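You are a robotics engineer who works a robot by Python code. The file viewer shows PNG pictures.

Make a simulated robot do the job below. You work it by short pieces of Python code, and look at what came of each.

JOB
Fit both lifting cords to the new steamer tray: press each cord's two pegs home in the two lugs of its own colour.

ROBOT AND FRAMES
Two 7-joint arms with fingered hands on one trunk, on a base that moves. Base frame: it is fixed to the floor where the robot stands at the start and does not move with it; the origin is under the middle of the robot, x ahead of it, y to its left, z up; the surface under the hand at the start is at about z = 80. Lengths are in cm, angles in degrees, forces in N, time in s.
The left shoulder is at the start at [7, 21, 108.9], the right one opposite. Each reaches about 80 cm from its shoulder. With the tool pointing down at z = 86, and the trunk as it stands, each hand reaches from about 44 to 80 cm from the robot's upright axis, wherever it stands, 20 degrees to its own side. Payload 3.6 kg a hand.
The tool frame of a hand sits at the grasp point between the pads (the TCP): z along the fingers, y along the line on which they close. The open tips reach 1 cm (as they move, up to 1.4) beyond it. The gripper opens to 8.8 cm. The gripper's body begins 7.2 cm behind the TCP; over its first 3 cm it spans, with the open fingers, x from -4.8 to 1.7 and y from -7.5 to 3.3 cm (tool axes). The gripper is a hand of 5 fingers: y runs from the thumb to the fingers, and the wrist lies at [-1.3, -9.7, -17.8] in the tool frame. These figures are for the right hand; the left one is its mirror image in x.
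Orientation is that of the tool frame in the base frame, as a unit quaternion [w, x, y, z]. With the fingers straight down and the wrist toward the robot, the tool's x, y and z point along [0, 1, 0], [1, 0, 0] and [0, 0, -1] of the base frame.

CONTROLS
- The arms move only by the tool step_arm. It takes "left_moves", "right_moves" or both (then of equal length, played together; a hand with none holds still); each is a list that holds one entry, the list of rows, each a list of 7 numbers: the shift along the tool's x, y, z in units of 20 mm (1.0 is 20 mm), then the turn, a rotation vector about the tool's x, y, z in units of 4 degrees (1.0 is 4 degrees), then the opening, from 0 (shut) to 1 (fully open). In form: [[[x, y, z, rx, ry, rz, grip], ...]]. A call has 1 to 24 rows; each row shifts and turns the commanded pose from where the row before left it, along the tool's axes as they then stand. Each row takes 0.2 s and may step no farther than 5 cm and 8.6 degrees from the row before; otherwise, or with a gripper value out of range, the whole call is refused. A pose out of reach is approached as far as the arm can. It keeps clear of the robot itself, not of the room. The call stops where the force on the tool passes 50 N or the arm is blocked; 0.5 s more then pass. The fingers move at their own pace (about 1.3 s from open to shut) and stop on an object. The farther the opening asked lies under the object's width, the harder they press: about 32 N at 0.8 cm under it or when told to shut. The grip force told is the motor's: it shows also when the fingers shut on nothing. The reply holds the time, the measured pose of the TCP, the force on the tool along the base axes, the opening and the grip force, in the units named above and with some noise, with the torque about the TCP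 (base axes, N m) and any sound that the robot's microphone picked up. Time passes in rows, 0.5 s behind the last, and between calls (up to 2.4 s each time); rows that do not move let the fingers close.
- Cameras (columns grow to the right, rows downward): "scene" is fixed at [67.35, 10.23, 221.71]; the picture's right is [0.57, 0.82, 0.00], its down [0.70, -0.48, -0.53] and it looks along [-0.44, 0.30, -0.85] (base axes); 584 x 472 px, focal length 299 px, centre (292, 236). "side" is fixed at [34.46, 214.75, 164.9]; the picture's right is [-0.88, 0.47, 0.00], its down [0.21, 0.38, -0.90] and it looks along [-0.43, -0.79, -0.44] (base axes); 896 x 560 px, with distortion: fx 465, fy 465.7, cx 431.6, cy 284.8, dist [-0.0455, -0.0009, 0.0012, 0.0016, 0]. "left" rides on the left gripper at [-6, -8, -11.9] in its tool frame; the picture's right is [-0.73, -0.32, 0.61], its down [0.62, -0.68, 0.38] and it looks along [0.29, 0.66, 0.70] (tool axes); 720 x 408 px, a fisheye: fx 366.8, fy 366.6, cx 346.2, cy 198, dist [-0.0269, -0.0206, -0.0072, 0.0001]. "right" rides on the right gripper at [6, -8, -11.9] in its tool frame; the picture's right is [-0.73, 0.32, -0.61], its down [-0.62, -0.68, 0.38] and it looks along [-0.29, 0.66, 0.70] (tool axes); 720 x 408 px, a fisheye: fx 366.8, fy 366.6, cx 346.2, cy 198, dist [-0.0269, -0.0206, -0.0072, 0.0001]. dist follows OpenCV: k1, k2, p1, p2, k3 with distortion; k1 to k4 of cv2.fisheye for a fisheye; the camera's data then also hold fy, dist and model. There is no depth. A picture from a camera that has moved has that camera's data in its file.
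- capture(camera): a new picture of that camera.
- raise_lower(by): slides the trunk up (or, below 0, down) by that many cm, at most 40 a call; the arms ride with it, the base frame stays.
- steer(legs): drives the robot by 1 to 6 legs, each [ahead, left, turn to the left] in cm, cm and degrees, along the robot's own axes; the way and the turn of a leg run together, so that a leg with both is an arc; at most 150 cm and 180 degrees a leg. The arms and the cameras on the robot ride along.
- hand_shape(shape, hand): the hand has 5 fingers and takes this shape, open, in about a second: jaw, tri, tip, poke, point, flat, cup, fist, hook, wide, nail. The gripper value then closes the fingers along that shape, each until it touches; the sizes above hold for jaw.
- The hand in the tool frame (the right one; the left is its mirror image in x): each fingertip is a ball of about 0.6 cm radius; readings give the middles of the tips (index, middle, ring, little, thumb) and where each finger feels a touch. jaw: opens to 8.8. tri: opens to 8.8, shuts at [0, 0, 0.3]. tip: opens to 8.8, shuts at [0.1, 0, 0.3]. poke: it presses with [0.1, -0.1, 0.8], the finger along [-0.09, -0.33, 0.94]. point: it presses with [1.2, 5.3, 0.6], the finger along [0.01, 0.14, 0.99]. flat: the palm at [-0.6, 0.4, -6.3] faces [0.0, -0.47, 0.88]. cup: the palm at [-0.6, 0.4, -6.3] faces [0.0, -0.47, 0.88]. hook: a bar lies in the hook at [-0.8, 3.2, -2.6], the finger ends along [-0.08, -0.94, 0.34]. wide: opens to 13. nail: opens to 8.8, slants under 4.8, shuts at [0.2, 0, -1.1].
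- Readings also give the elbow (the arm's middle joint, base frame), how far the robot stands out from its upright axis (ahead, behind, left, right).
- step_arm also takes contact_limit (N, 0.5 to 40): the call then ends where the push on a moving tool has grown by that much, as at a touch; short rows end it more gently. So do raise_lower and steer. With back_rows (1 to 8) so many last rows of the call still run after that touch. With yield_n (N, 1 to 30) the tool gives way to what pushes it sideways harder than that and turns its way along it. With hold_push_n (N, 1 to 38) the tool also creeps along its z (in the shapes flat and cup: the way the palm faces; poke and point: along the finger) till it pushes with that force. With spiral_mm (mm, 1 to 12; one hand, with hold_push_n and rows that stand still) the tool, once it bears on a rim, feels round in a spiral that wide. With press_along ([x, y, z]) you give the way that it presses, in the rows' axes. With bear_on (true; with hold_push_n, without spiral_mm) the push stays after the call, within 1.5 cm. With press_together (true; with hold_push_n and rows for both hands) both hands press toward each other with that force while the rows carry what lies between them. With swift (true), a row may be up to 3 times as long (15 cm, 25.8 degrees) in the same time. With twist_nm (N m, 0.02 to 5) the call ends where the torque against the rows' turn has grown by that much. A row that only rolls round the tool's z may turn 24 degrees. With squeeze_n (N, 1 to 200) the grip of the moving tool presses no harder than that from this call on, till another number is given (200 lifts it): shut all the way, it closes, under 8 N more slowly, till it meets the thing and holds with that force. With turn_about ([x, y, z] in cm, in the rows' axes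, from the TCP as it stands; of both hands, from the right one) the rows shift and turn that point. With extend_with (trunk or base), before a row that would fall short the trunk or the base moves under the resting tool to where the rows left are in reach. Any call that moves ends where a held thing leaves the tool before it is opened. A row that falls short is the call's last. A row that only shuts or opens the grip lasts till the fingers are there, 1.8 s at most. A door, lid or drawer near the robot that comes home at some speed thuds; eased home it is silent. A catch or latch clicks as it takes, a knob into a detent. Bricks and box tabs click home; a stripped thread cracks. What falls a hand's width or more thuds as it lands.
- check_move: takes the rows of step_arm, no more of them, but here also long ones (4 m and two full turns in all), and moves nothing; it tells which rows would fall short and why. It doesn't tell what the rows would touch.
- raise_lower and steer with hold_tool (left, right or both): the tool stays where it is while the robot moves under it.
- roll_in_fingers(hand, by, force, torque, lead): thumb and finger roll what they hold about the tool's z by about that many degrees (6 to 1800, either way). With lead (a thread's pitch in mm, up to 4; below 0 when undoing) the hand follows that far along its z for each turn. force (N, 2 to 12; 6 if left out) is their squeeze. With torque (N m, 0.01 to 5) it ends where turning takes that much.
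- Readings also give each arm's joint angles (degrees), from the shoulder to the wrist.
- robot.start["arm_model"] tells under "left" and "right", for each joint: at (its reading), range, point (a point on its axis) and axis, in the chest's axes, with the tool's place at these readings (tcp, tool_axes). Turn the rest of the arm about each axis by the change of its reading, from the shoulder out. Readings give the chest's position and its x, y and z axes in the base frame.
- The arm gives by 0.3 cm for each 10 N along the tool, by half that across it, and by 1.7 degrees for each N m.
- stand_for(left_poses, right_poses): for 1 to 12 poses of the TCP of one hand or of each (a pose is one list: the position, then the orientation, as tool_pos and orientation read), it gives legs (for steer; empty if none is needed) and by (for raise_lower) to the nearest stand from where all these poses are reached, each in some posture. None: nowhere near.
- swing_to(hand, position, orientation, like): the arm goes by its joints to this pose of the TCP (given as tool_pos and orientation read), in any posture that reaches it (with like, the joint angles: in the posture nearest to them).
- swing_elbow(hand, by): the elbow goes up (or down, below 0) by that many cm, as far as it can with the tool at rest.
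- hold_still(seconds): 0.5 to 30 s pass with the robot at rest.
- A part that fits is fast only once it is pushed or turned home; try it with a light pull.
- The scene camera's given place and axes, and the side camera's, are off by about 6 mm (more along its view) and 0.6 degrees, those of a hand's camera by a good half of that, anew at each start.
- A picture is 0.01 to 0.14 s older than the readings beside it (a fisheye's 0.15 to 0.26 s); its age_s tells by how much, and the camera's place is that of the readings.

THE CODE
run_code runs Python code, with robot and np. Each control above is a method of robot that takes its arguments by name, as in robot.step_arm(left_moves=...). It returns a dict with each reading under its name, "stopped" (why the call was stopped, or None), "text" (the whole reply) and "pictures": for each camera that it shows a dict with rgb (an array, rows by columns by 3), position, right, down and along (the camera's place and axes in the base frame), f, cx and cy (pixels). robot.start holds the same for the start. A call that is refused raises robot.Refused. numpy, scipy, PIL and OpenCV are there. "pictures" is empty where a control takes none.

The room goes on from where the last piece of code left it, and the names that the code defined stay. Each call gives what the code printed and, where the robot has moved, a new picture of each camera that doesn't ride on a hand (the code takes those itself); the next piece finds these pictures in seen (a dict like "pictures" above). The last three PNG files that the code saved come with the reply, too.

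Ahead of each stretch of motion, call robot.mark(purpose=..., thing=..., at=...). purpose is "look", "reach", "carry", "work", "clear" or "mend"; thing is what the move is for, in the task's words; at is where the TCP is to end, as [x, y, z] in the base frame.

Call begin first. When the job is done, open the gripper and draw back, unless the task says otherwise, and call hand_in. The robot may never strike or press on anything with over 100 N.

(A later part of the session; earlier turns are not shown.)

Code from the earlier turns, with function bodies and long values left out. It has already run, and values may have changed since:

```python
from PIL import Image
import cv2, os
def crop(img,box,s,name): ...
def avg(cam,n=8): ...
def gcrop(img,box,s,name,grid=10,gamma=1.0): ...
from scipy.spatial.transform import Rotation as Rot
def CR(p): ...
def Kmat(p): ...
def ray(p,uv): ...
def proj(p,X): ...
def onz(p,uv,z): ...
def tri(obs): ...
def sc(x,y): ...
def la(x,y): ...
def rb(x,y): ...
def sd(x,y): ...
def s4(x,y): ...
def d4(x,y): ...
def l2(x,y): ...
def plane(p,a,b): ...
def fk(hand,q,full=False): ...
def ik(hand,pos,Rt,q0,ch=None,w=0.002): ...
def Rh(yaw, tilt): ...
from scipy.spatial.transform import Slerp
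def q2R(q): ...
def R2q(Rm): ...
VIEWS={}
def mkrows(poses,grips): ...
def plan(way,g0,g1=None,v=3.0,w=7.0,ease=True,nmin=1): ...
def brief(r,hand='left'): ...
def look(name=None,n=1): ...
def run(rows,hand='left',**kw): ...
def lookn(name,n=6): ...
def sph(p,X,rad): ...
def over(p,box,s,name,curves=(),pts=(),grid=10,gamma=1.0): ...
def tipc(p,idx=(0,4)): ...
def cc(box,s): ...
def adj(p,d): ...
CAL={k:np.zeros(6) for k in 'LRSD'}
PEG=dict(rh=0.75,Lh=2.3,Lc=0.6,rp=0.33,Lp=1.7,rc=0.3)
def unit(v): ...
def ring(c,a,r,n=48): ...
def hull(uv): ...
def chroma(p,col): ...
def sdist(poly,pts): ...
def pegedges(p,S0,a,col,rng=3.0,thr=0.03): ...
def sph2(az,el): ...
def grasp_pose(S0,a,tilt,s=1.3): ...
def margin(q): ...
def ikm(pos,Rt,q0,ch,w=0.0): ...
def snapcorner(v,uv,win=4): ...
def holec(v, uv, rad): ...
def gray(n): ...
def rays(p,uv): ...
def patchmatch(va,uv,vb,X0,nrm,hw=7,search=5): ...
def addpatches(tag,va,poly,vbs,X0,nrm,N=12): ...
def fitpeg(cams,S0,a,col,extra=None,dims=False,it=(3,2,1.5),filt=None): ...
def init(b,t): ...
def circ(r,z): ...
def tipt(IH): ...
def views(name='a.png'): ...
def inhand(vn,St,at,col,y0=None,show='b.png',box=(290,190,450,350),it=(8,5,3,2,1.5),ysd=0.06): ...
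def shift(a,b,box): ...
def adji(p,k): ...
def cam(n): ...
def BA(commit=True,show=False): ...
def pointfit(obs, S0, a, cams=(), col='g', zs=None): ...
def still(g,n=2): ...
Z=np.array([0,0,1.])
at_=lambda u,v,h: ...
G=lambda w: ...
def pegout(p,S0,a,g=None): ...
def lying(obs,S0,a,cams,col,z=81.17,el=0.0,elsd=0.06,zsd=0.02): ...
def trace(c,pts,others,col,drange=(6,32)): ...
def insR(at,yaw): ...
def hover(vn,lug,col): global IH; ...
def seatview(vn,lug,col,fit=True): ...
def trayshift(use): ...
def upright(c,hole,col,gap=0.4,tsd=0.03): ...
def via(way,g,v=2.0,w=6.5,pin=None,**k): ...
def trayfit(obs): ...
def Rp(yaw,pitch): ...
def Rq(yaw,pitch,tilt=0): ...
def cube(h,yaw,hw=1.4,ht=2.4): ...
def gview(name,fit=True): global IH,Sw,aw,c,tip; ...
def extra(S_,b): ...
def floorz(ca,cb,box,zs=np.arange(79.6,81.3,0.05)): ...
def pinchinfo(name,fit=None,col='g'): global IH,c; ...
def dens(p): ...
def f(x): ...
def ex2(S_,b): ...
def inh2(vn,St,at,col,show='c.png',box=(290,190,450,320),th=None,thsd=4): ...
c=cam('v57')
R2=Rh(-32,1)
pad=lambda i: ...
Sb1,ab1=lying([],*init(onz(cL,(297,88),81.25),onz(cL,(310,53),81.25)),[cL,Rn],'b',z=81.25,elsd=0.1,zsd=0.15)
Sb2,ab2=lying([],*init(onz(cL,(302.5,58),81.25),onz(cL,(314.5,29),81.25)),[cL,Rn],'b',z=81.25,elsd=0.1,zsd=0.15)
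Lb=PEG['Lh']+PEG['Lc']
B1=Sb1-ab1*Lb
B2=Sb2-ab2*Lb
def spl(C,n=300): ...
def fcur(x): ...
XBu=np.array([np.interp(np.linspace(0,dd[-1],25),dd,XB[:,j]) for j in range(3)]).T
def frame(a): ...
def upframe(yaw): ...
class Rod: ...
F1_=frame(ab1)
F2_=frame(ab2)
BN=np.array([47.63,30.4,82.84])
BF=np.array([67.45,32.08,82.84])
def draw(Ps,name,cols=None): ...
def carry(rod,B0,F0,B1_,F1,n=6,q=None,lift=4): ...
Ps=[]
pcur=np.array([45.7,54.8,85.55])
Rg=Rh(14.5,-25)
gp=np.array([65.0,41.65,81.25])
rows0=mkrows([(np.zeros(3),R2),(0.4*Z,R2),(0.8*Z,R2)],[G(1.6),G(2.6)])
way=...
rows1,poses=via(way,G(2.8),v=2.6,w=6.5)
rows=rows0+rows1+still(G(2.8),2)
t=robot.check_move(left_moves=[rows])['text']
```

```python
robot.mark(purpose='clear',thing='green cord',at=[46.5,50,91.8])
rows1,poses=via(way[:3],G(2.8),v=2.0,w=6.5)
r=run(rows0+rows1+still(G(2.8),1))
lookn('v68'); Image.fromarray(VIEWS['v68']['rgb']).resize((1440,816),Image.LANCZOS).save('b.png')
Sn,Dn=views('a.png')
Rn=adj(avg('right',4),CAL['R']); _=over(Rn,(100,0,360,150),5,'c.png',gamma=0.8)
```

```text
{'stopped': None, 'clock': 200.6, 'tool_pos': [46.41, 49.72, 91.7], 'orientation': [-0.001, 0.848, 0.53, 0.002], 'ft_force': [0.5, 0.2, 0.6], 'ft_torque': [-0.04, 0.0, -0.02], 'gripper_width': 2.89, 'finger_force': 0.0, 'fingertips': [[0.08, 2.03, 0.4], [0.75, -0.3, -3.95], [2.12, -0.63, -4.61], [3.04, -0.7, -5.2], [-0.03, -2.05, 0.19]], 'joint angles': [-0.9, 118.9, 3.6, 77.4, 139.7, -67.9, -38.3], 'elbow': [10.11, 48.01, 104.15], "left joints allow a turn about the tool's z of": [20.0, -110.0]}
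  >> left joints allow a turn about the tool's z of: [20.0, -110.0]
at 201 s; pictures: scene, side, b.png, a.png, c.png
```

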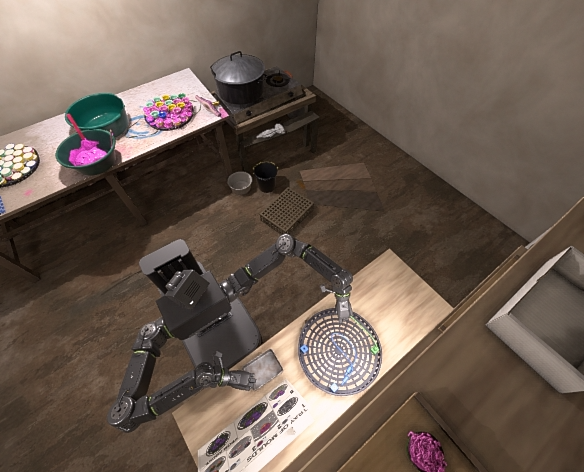

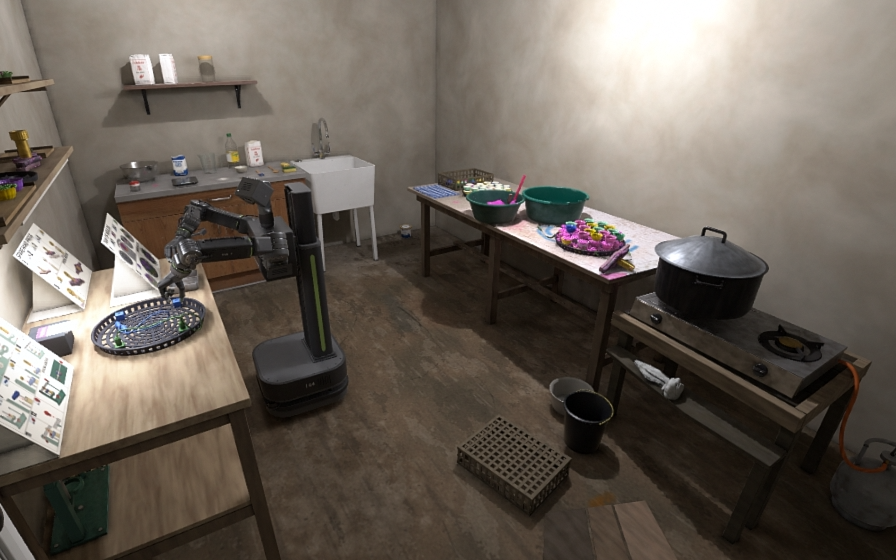

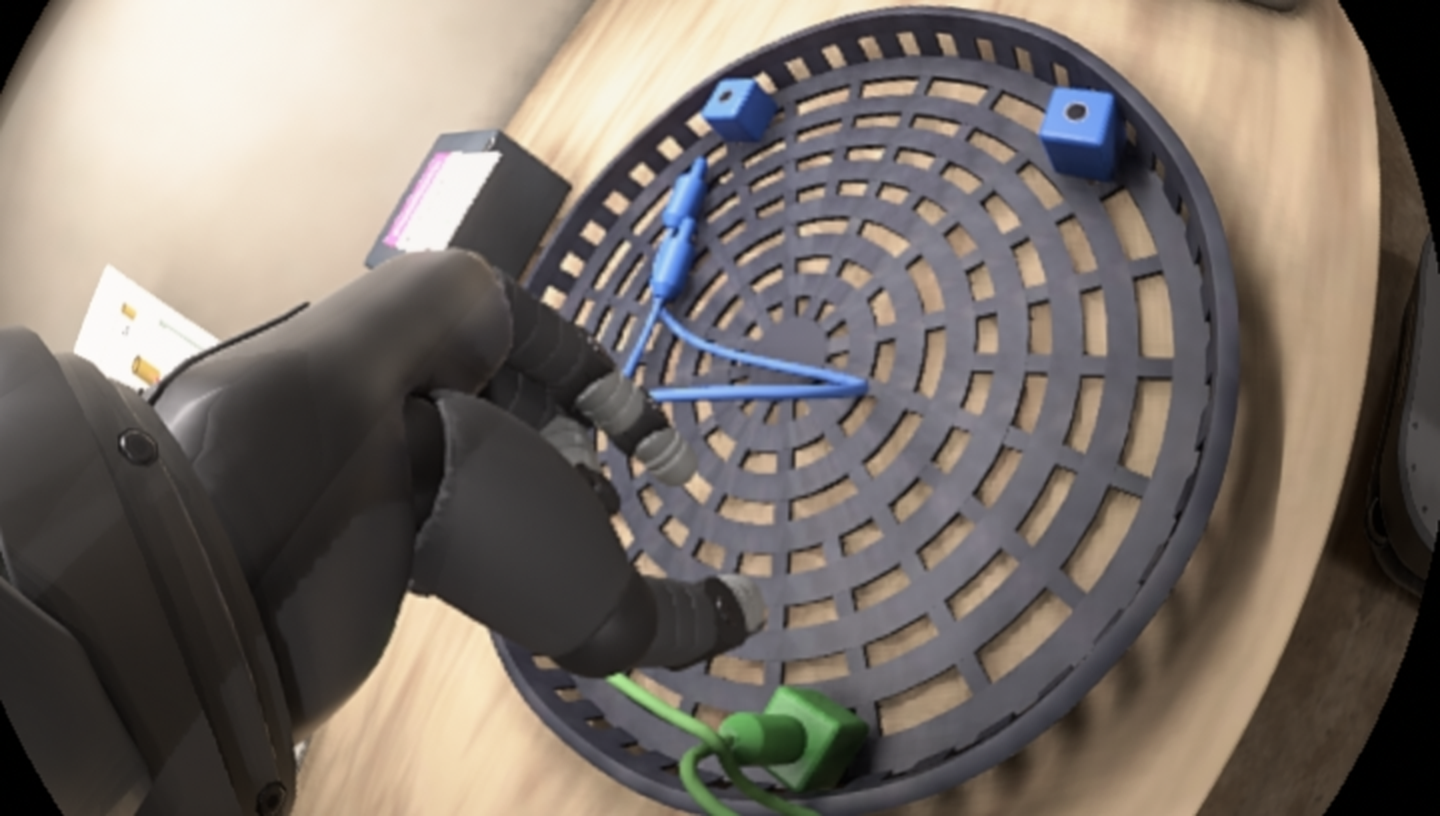

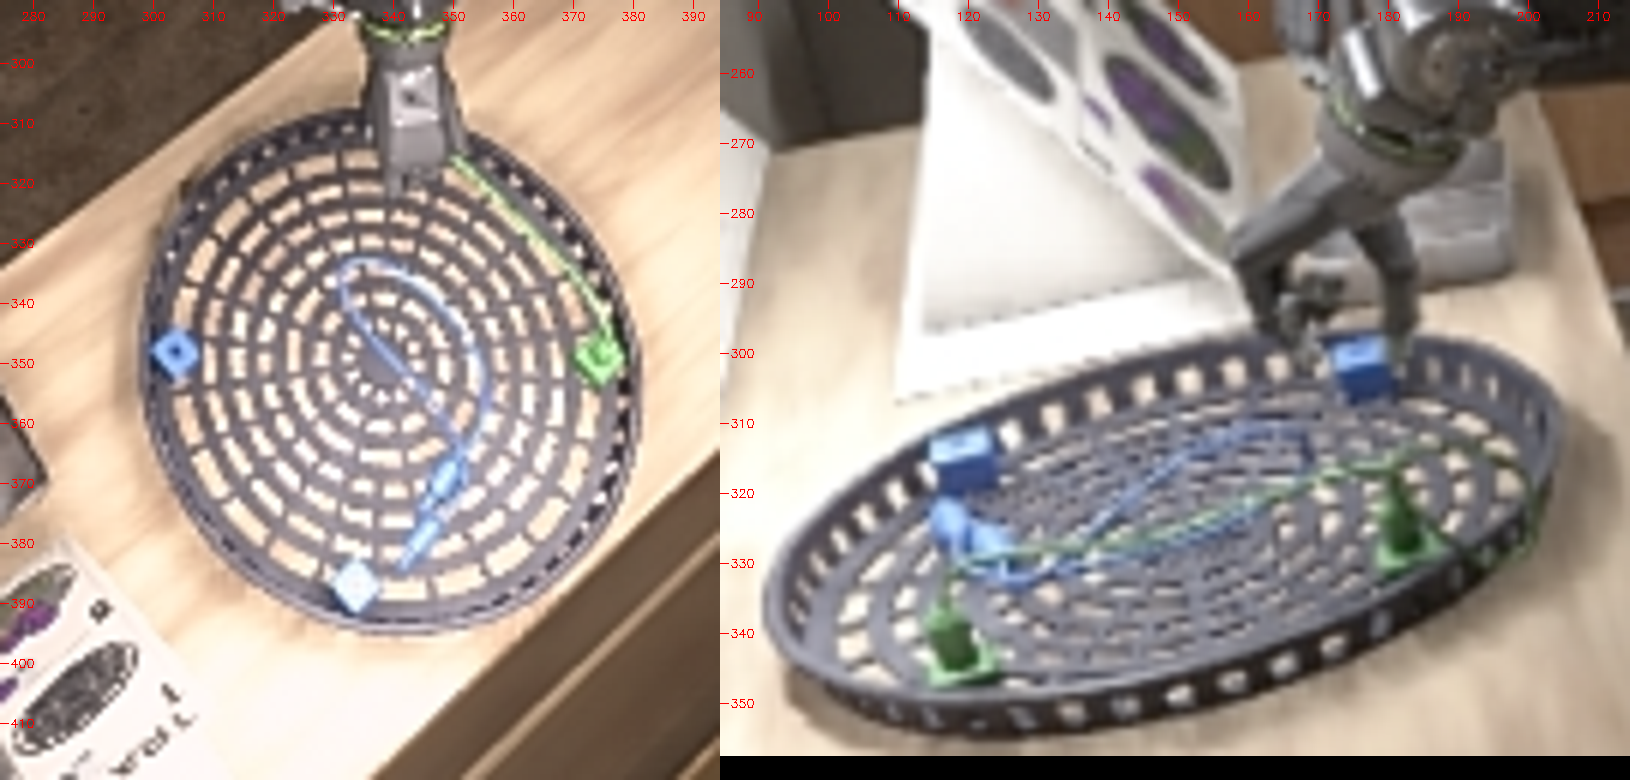

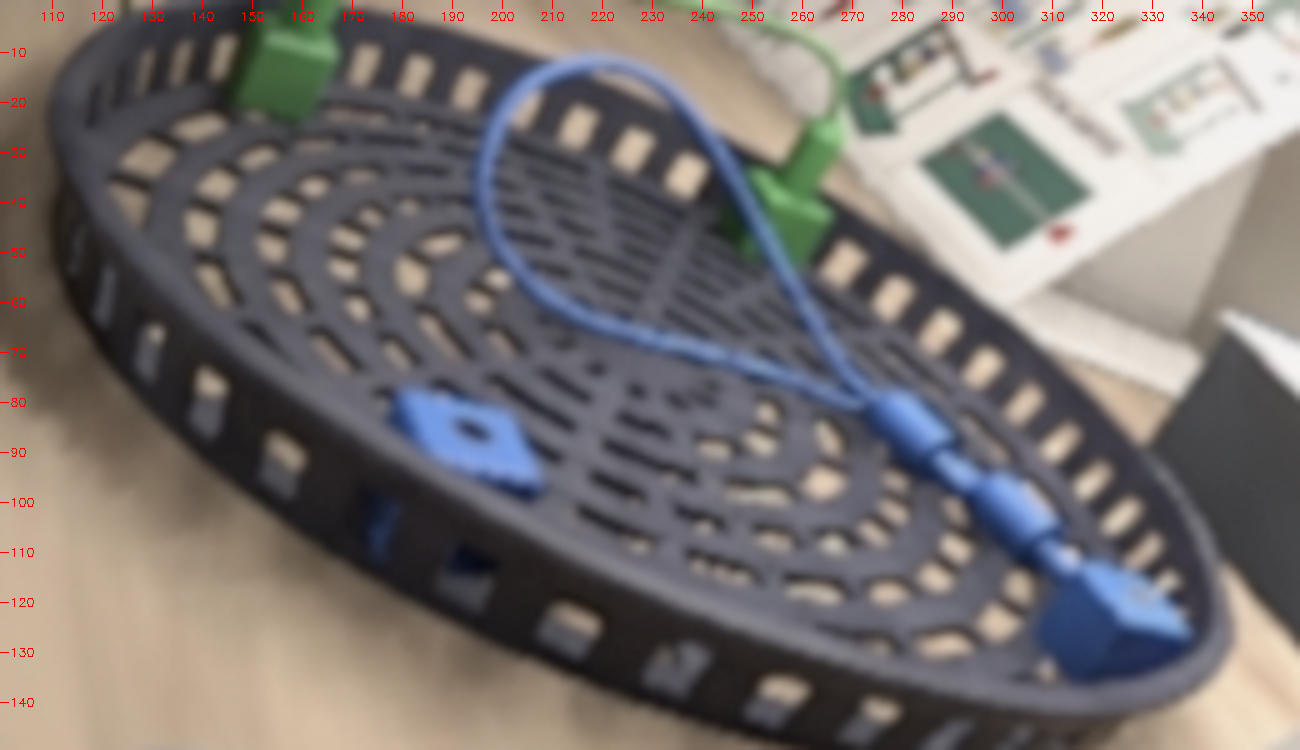

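```python
c68=cam('v68'); VIEWS['Sx']=Sn
hn=holec('v68',(538,55.5),8); hf=holec('v68',(363,48),5); print(hn,hf,onz(c68,hn,82.9),onz(c68,hf,82.9))
hs=holec('Sx',(303.7,348),2.2); print(hs,onz(Sn,hs,82.84))
Sb1,ab1=lying([],Sb1+[-0.1,0.5,0],ab1,[c68,Rn],'b',z=81.25,elsd=0.1,zsd=0.15)
Sb2,ab2=lying([],Sb2+[-0.1,0.5,0],ab2,[c68,Rn],'b',z=81.25,elsd=0.1,zsd=0.15)
_=over(c68,(300,60,400,200),7,'c.png',pegout(c68,Sb1,ab1)+pegout(c68,Sb2,ab2),gamma=0.8)
```

```text
[537.49  55.51] [362.29  47.68] [47.27 30.86 82.9 ] [66.89 32.03 82.9 ]
[303.69 348.06] [47.43 31.03 82.84]
fit S [65.17 40.53 81.43] a [ 0.19 -0.98  0.06] med res 0.48 94 
fit S [67.42 36.86 81.26] a [ 0.29 -0.96  0.01] med res 0.63 95
at 201 s; pictures: c.png
```

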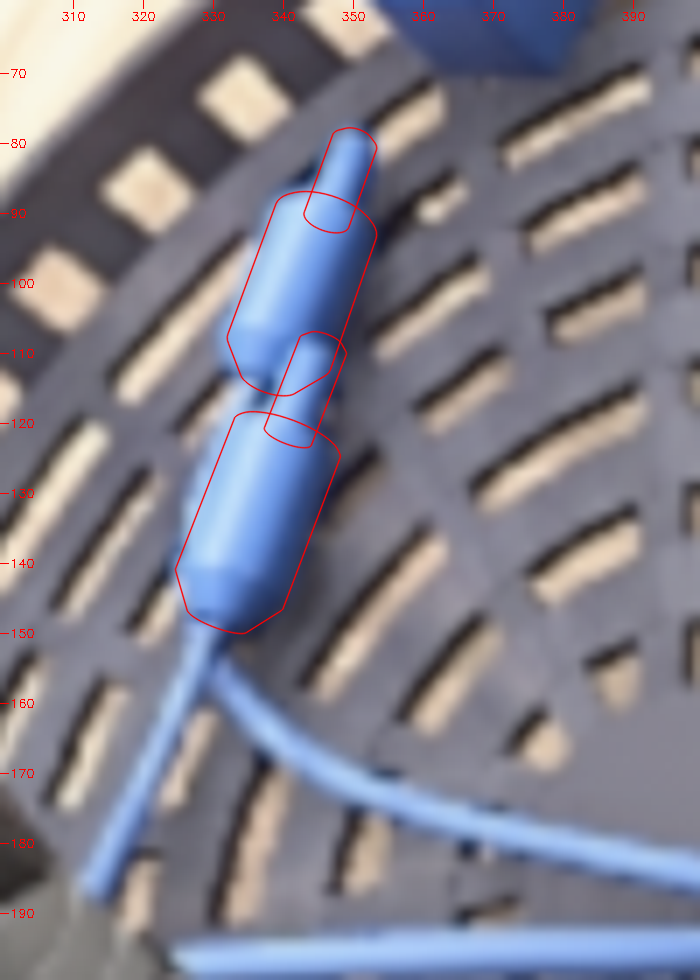

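```python
gp=Sb1-ab1*1.2; gp[2]=81.25; Rg=Rh(12,-25); print(gp)
robot.mark(purpose='reach',thing='first blue peg',at=list(map(float,gp+0.3*Z)))
way2=[way[2],(np.array([56,44.5,92.0]),Rh(-4,-14)),(np.array([63.6,41.8,88.0]),Rh(10,-24)),(gp+3.4*Z,Rg)]
rows,poses=via(way2,G(2.8),v=2.8,w=6.5); rows+=still(G(2.8),2)
assert robot.check_move(left_moves=[rows])['text'].startswith('every')
r=run(rows)
pinchinfo('v69')
Image.fromarray(VIEWS['v69']['rgb']).resize((1440,816),Image.LANCZOS).save('b.png')
_=over(c,(290,190,470,350),6,'c.png',pegout(c,Sb1,ab1)+pegout(c,Sb2,ab2),gamma=0.8)
```

```text
[64.93 41.71 81.25]
{'stopped': None, 'clock': 203.3, 'tool_pos': [64.9, 41.75, 84.83], 'orientation': [0.166, 0.613, 0.76, -0.135], 'ft_force': [-1.1, 0.4, -0.8], 'mean force': [0.57, 0.41, -0.41], 'ft_torque': [0.0, -0.02, 0.03], 'gripper_width': 2.89, 'finger_force': 0.0, 'fingertips': [[0.08, 2.03, 0.4], [0.75, -0.3, -3.95], [2.12, -0.63, -4.61], [3.04, -0.7, -5.2], [-0.03, -2.05, 0.19]], 'joint angles': [-48.9, 129.8, 35.1, 59.7, 141.8, -46.2, 7.9], 'elbow': [24.5, 43.42, 101.4], "left joints allow a turn about the tool's z of": [30.0, -60.0]}
  >> left joints allow a turn about the tool's z of: [30.0, -60.0]
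d 4.09 pinch [64.9  41.78 84.53]
at 203 s; pictures: scene, side, b.png, c.png
```

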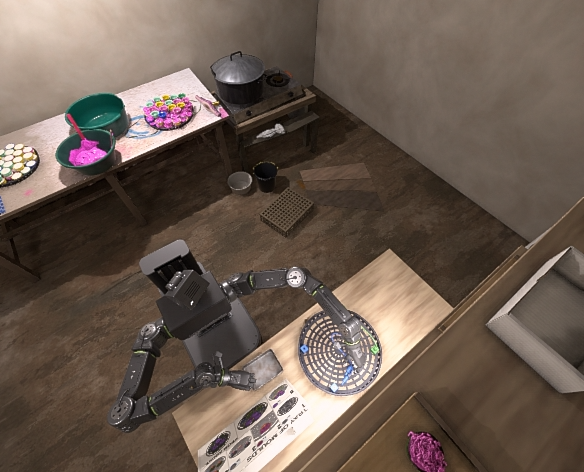

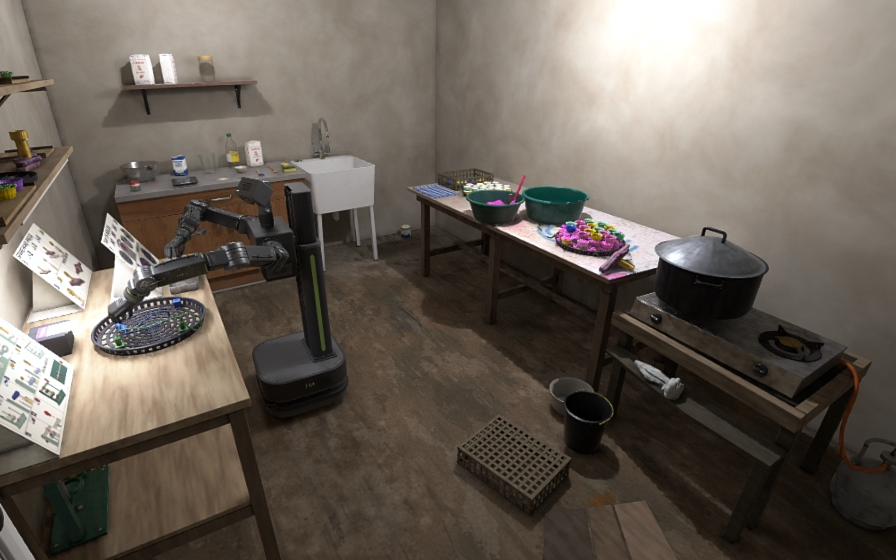

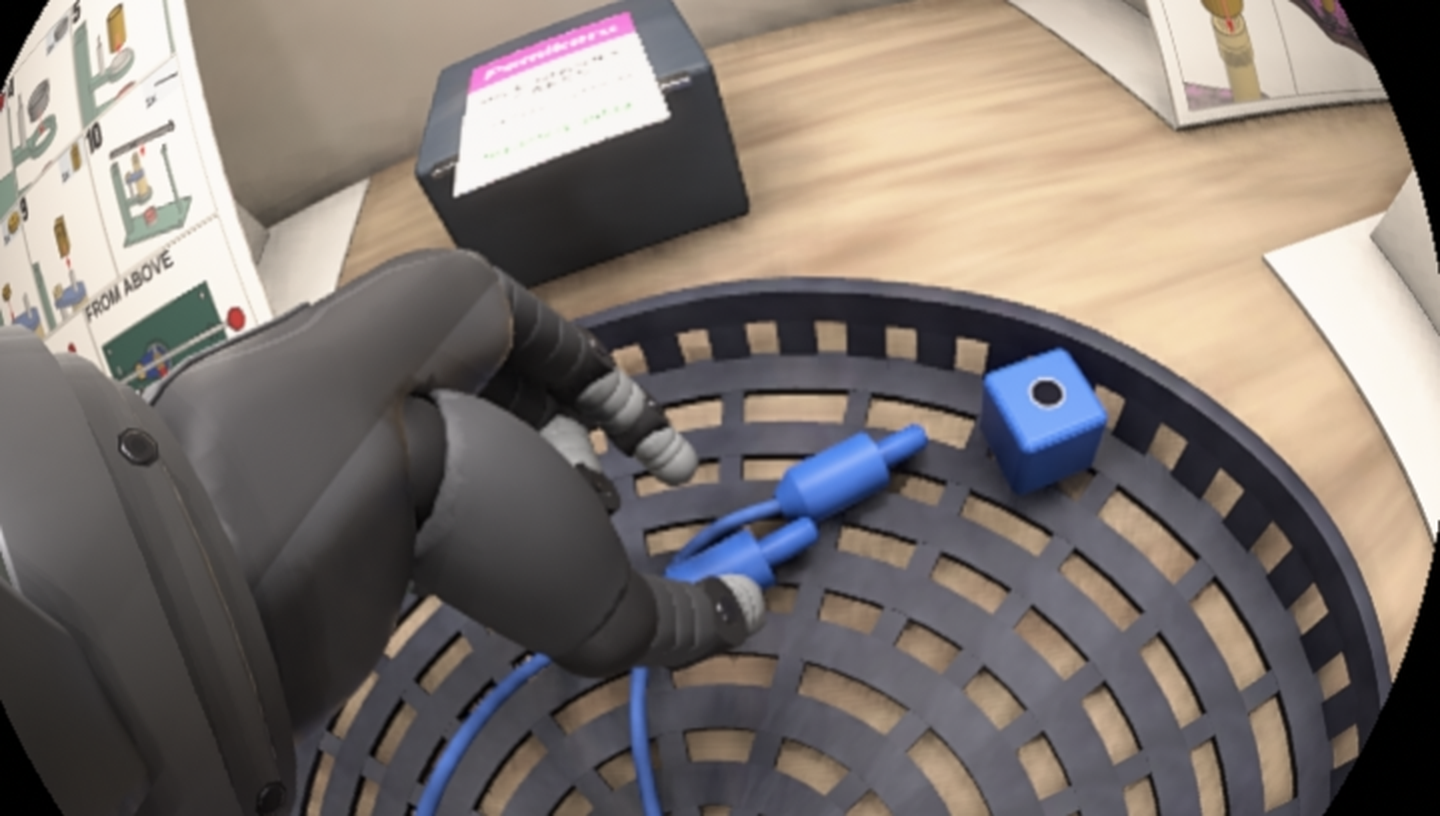

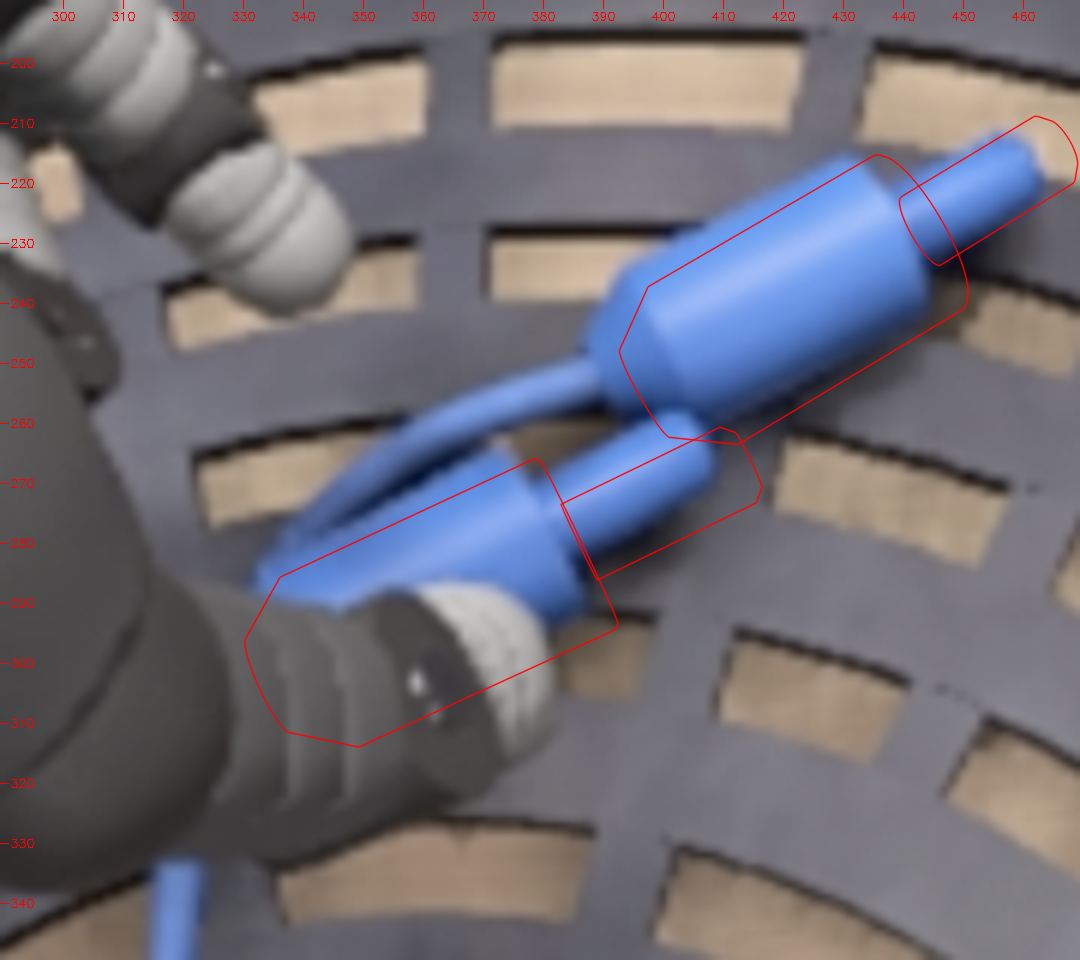

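```python
Sb2,ab2=lying([],Sb2+[0,0.3,0],ab2,[c],'b',z=81.25,elsd=0.03,zsd=0.03)
def filt1(E): return (E[:,2]<287)|(E[:,1]>382)
obs=[(c,PEG['Lp'],np.array([405.5,262.5]),1.0),(c,0,np.array([380.3,278.5]),1.0)]
def ex(S,b):
    o=[(proj(p,S+b*s)-uv)/sg*0.5 for p,s,uv,sg in obs]; o.append([((S-b*1.2)[2]-81.25)/0.03,(b[2])/0.03]); return np.concatenate(o)
Sb1,ab1,_=fitpeg([c],Sb1+[0.1,0.3,-0.15],ab1*[1,1,0],'b',extra=ex,it=(3,2,1.5),filt=filt1)
p1v=frame(ab1)[:,0]
print('yaw',np.degrees(np.arctan2(ab1[0],-ab1[1])))
for uv in((388,252),(378,255),(368,258.5),(359,263),(351,269),(344,275),(338,280)):
    print(uv,[ (np.round([(onz(c,uv,z)-Sb1)@p1v,-(onz(c,uv,z)-Sb1)@ab1],2).tolist()) for z in(81.25,80.95,80.68)])
Sn=adj(avg('scene',10),CAL['S']); Rn=adj(avg('right',6),CAL['R'])
_=over(c,(290,190,470,350),6,'c.png',pegout(c,Sb1,ab1)+pegout(c,Sb2,ab2),gamma=0.8)
i2=over(Rn,(255,50,335,140),9,'a.png',pegout(Rn,Sb1,ab1)+pegout(Rn,Sb2,ab2),gamma=0.8)
i3=over(Sn,(333,355,363,392),22,'b.png',pegout(Sn,Sb1,ab1)+pegout(Sn,Sb2,ab2))
```

```text
fit S [67.52 37.14 81.22] a [ 0.25 -0.97 -0.02] med res 0.59 126 
fit S [65.43 40.76 81.24] a [ 0.3  -0.95 -0.01] med res 0.53 62 
yaw 17.34789273188743
(388, 252) [[1.19, -1.04], [1.36, -1.08], [1.52, -1.12]]
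(378, 255) [[1.33, -0.49], [1.51, -0.53], [1.67, -0.56]]
(368, 258.5) [[1.45, 0.07], [1.63, 0.04], [1.79, 0.02]]
(359, 263) [[1.48, 0.61], [1.65, 0.6], [1.82, 0.58]]
(351, 269) [[1.39, 1.15], [1.56, 1.14], [1.72, 1.14]]
(344, 275) [[1.26, 1.63], [1.44, 1.64], [1.6, 1.64]]
(338, 280) [[1.17, 2.05], [1.34, 2.06], [1.5, 2.06]]
at 203 s; pictures: c.png, a.png, b.png
```

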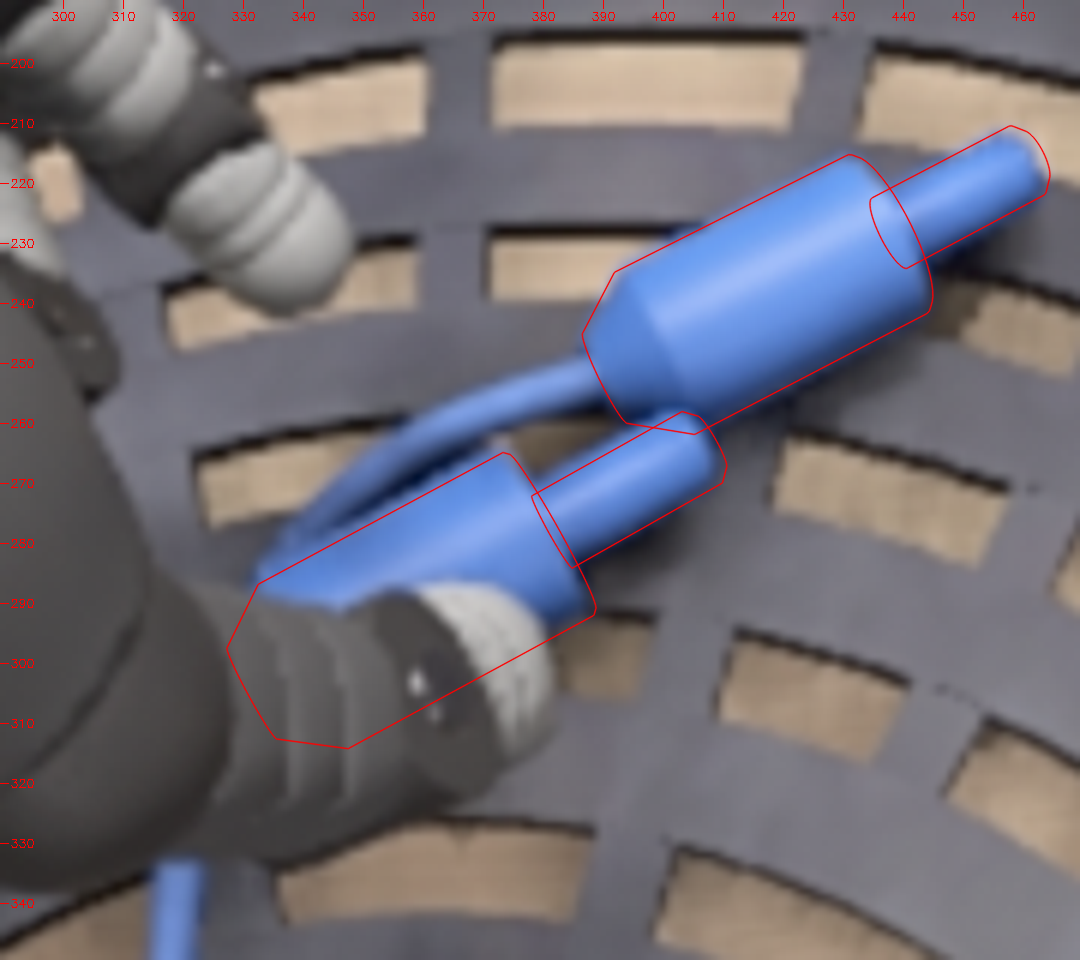

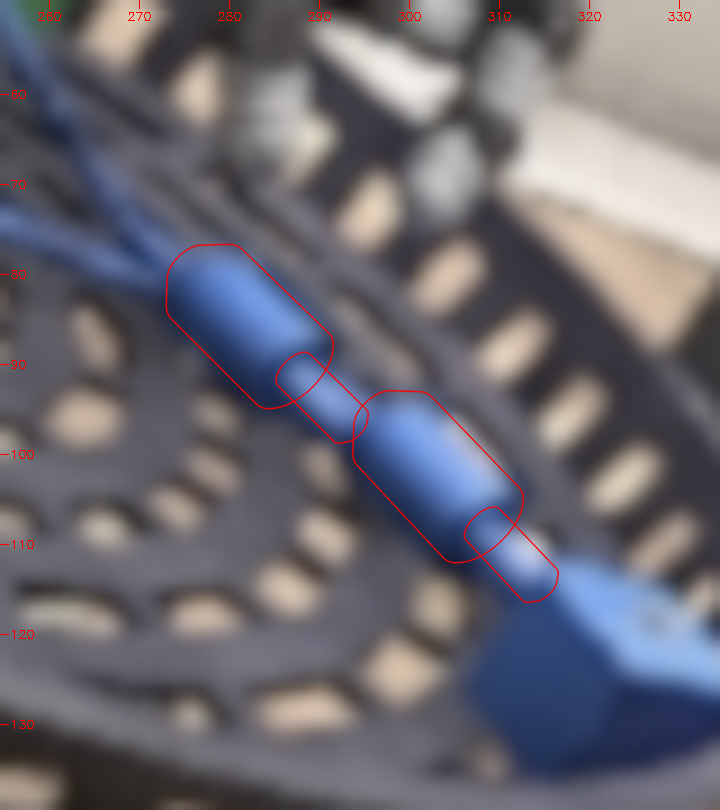

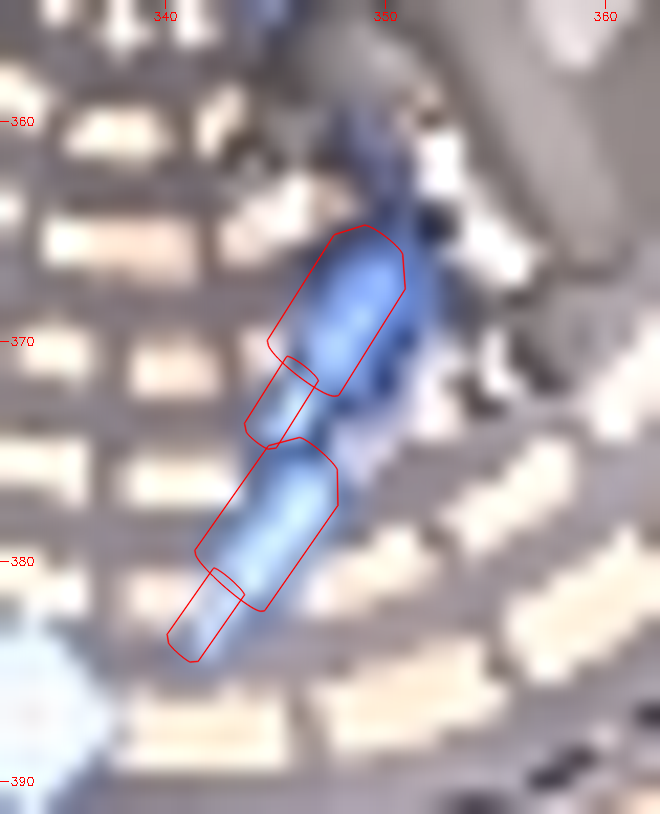

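```python
def pin_now(c): return c['tp']+c['tR']@((c['tips'][0]+c['tips'][4])/2)
Rg2=Rh(13,-25); base=Sb1-ab1*1.2
def W(lat,z): p=base+p1v*(lat-1.68); p[2]=z; return p
way=[(pin_now(c),Rg),(W(1.65,83.0),Rg2),(W(1.35,82.05),Rg2),(W(0.95,82.0),Rg2),(W(0.55,81.95),Rg2),(W(0.7,81.3),Rg2)]
rows,poses=via(way,G(2.1),v=0.5,w=6,ease=False); rows+=still(G(2.1),2); print(len(rows))
r=run(rows,contact_limit=5)
pinchinfo('v70')
_=over(c,(290,190,470,350),6,'c.png',pegout(c,Sb1,ab1)+pegout(c,Sb2,ab2),gamma=0.8,pts=[proj(c,np.array([c['tp']+c['tR']@c['tips'][i] for i in (0,4)]))])
```

```text
11
{'stopped': None, 'clock': 205.8, 'tool_pos': [64.06, 41.73, 81.53], 'orientation': [0.167, 0.607, 0.766, -0.131], 'ft_force': [-0.2, 0.1, -0.2], 'mean force': [0.3, 0.03, -0.34], 'ft_torque': [-0.01, -0.03, 0.01], 'gripper_width': 1.81, 'finger_force': 0.0, 'fingertips': [[0.02, 1.72, 0.4], [0.67, -0.31, -3.94], [2.16, -0.58, -4.7], [3.04, -0.7, -5.2], [0.0, -1.66, 0.26]], 'joint angles': [-48.5, 127.1, 32.7, 66.3, 138.9, -40.1, 10.4], 'elbow': [23.47, 44.49, 100.65], "left joints allow a turn about the tool's z of": [30.0, -70.0]}
  >> left joints allow a turn about the tool's z of: [30.0, -70.0]
d 3.38 pinch [64.22 41.8  81.27]
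at 206 s; pictures: scene, side, c.png
```

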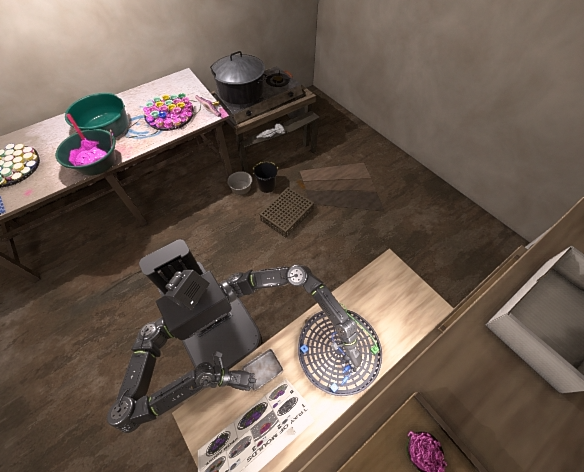

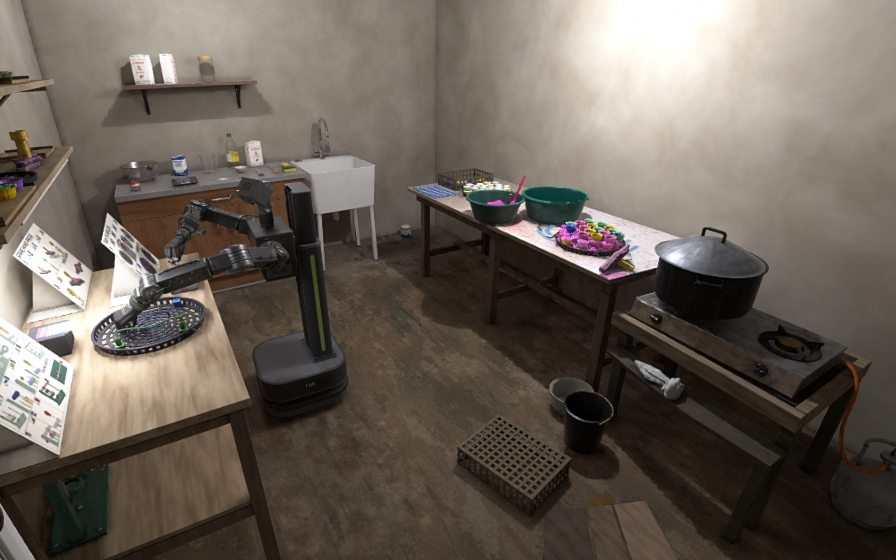

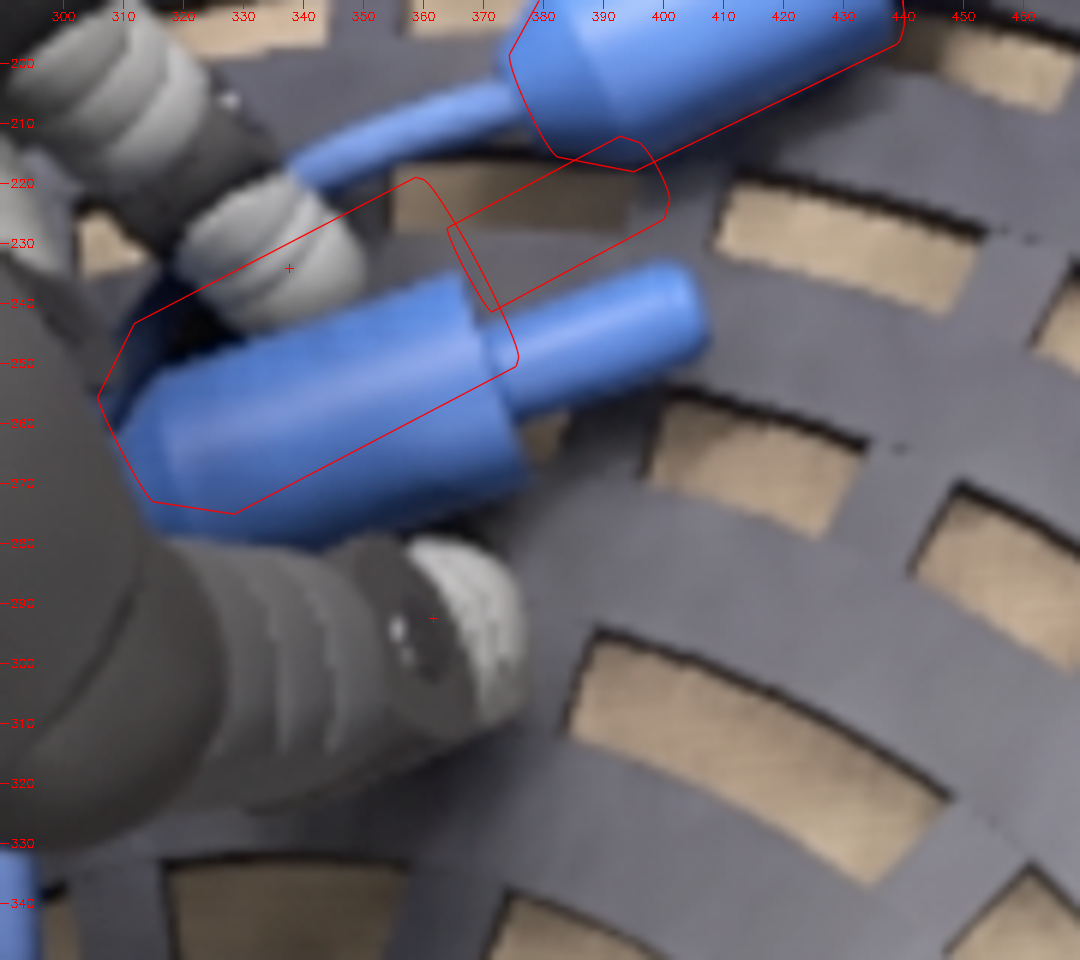

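```python
S0,a0=init(onz(c,(313,267),81.25),onz(c,(405,240),81.25))
for zsd in(0.02,1.0):
    S1,a1=lying([],S0,a0,[c],'b',z=81.25,elsd=0.06,zsd=zsd)
    pc=pin_now(c); d=pc-S1; off=d-a1*(d@a1); print('yaw',np.degrees(np.arctan2(a1[0],-a1[1])).round(1),'s',(d@a1).round(2),'off lat',(off@frame(a1)[:,0]).round(2),'z',off[2].round(2))
    if zsd==0.02: Sb1,ab1=S1,a1
_=over(c,(290,190,470,350),6,'c.png',pegout(c,Sb1,ab1),gamma=0.8,pts=[proj(c,np.array([c['tp']+c['tR']@c['tips'][i] for i in (0,4)]))])
tips=np.array([c['tp']+c['tR']@c['tips'][i] for i in (0,4)]); print(tips)
Rn=adj(avg('right',8),CAL['R'])
i2=over(Rn,(255,55,315,115),16,'a.png',pegout(Rn,Sb1,ab1),gamma=0.8,pts=[proj(Rn,tips)])
```

```text
fit S [64.46 40.71 81.28] a [ 0.09 -1.    0.02] med res 0.45 132 
yaw 4.9 s -1.1 off lat -0.15 z 0.01
fit S [64.82 40.71 80.75] a [ 0.1  -0.99 -0.04] med res 0.58 142 
yaw 5.7 s -1.16 off lat -0.49 z 0.47
[[65.87 42.16 81.21]
 [62.57 41.43 81.33]]
at 206 s; pictures: c.png, a.png
```

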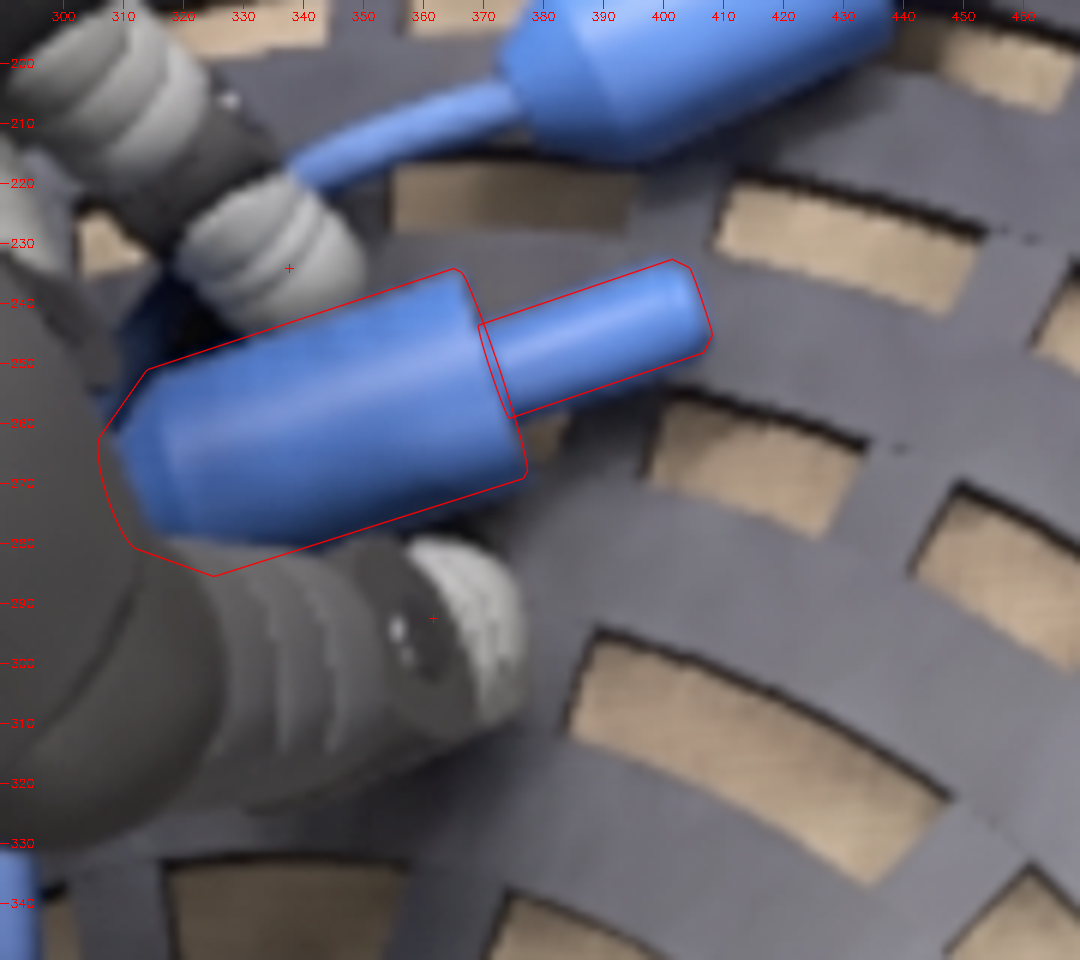

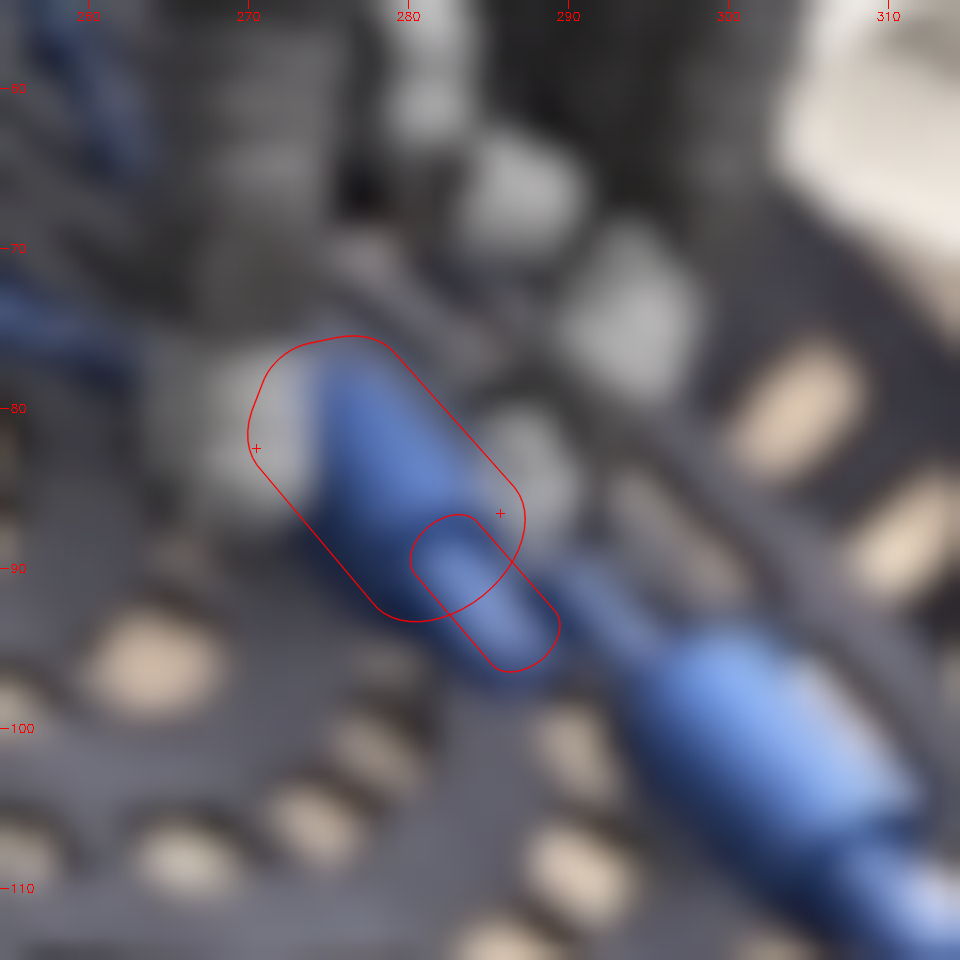

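```python
Rg3=Rh(6,-25); pc=pin_now(c); pt=Sb1-ab1*1.15-0.08*frame(ab1)[:,0]; pt[2]=pc[2]-0.17
rows,poses=via([(pc,Rg2),(pt,Rg3)],G(2.1),v=0.3,w=4,ease=False); rows+=still(0,4)
r=run(rows,squeeze_n=7)
r=run(still(0,2))
pinchinfo('v71')
St=c['tR'].T@(Sb1-c['tp']); at=c['tR'].T@ab1
IH=inh2('v71',St,at,'b',th=65,thsd=3)
```

```text
{'stopped': None, 'clock': 207.8, 'tool_pos': [64.08, 41.68, 81.45], 'orientation': [0.162, 0.655, 0.725, -0.143], 'ft_force': [0.4, -0.2, -0.9], 'mean force': [0.33, -0.1, 0.22], 'ft_torque': [0.02, 0.01, 0.01], 'gripper_width': 1.02, 'finger_force': 6.6, 'fingertips': [[-0.07, 1.08, 0.4], [0.72, -0.28, -4.58], [2.05, -0.57, -5.07], [3.0, -0.68, -5.61], [0.0, -1.22, 0.2]], 'touch': [[-0.11, 0.75, 0.38], None, None, None, [-0.04, -0.91, 0.22]], 'joint angles': [-54.2, 126.6, 39.8, 60.0, 143.6, -46.5, -1.3], 'elbow': [24.65, 44.49, 98.99], "left joints allow a turn about the tool's z of": [20.0, -70.0]}
  >> left joints allow a turn about the tool's z of: [20.0, -70.0]
{'stopped': None, 'clock': 208.4, 'tool_pos': [64.08, 41.69, 81.46], 'orientation': [0.162, 0.655, 0.725, -0.143], 'ft_force': [0.0, -0.5, -0.8], 'mean force': [-0.14, 0.04, 0.14], 'ft_torque': [-0.03, -0.02, 0.0], 'gripper_width': 1.02, 'finger_force': 7.0, 'fingertips': [[-0.07, 1.08, 0.4], [0.71, -0.27, -4.85], [2.12, -0.54, -5.43], [2.98, -0.65, -5.78], [0.0, -1.22, 0.2]], 'touch': [[-0.11, 0.79, 0.39], None, None, None, [-0.02, -0.89, 0.25]], 'joint angles': [-54.2, 126.6, 39.8, 60.0, 143.6, -46.5, -1.3], 'elbow': [24.65, 44.49, 98.99], "left joints allow a turn about the tool's z of": [20.0, -70.0]}
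  >> left joints allow a turn about the tool's z of: [20.0, -70.0]
d 2.31 pinch [64.11 41.78 81.19]
0 [-0.04 -0.29 -0.01] 0.29 world [-0.97 -0.21  0.09]
4 [-0.02  0.33  0.05] 0.33 world [ 0.99 -0.01 -0.11]
fit S [64.37 40.67 81.6 ] a [ 0.19 -0.98  0.07] med res 0.5 55 
in hand S [-1.23  0.08  0.4 ] a [-0.93  0.09  0.35] theta 69.5 pinch s -1.17 off [ 0.11 -0.04  0.3 ] tip [-2.73  0.22  0.96]
at 208 s; pictures: scene, side, c.png
```

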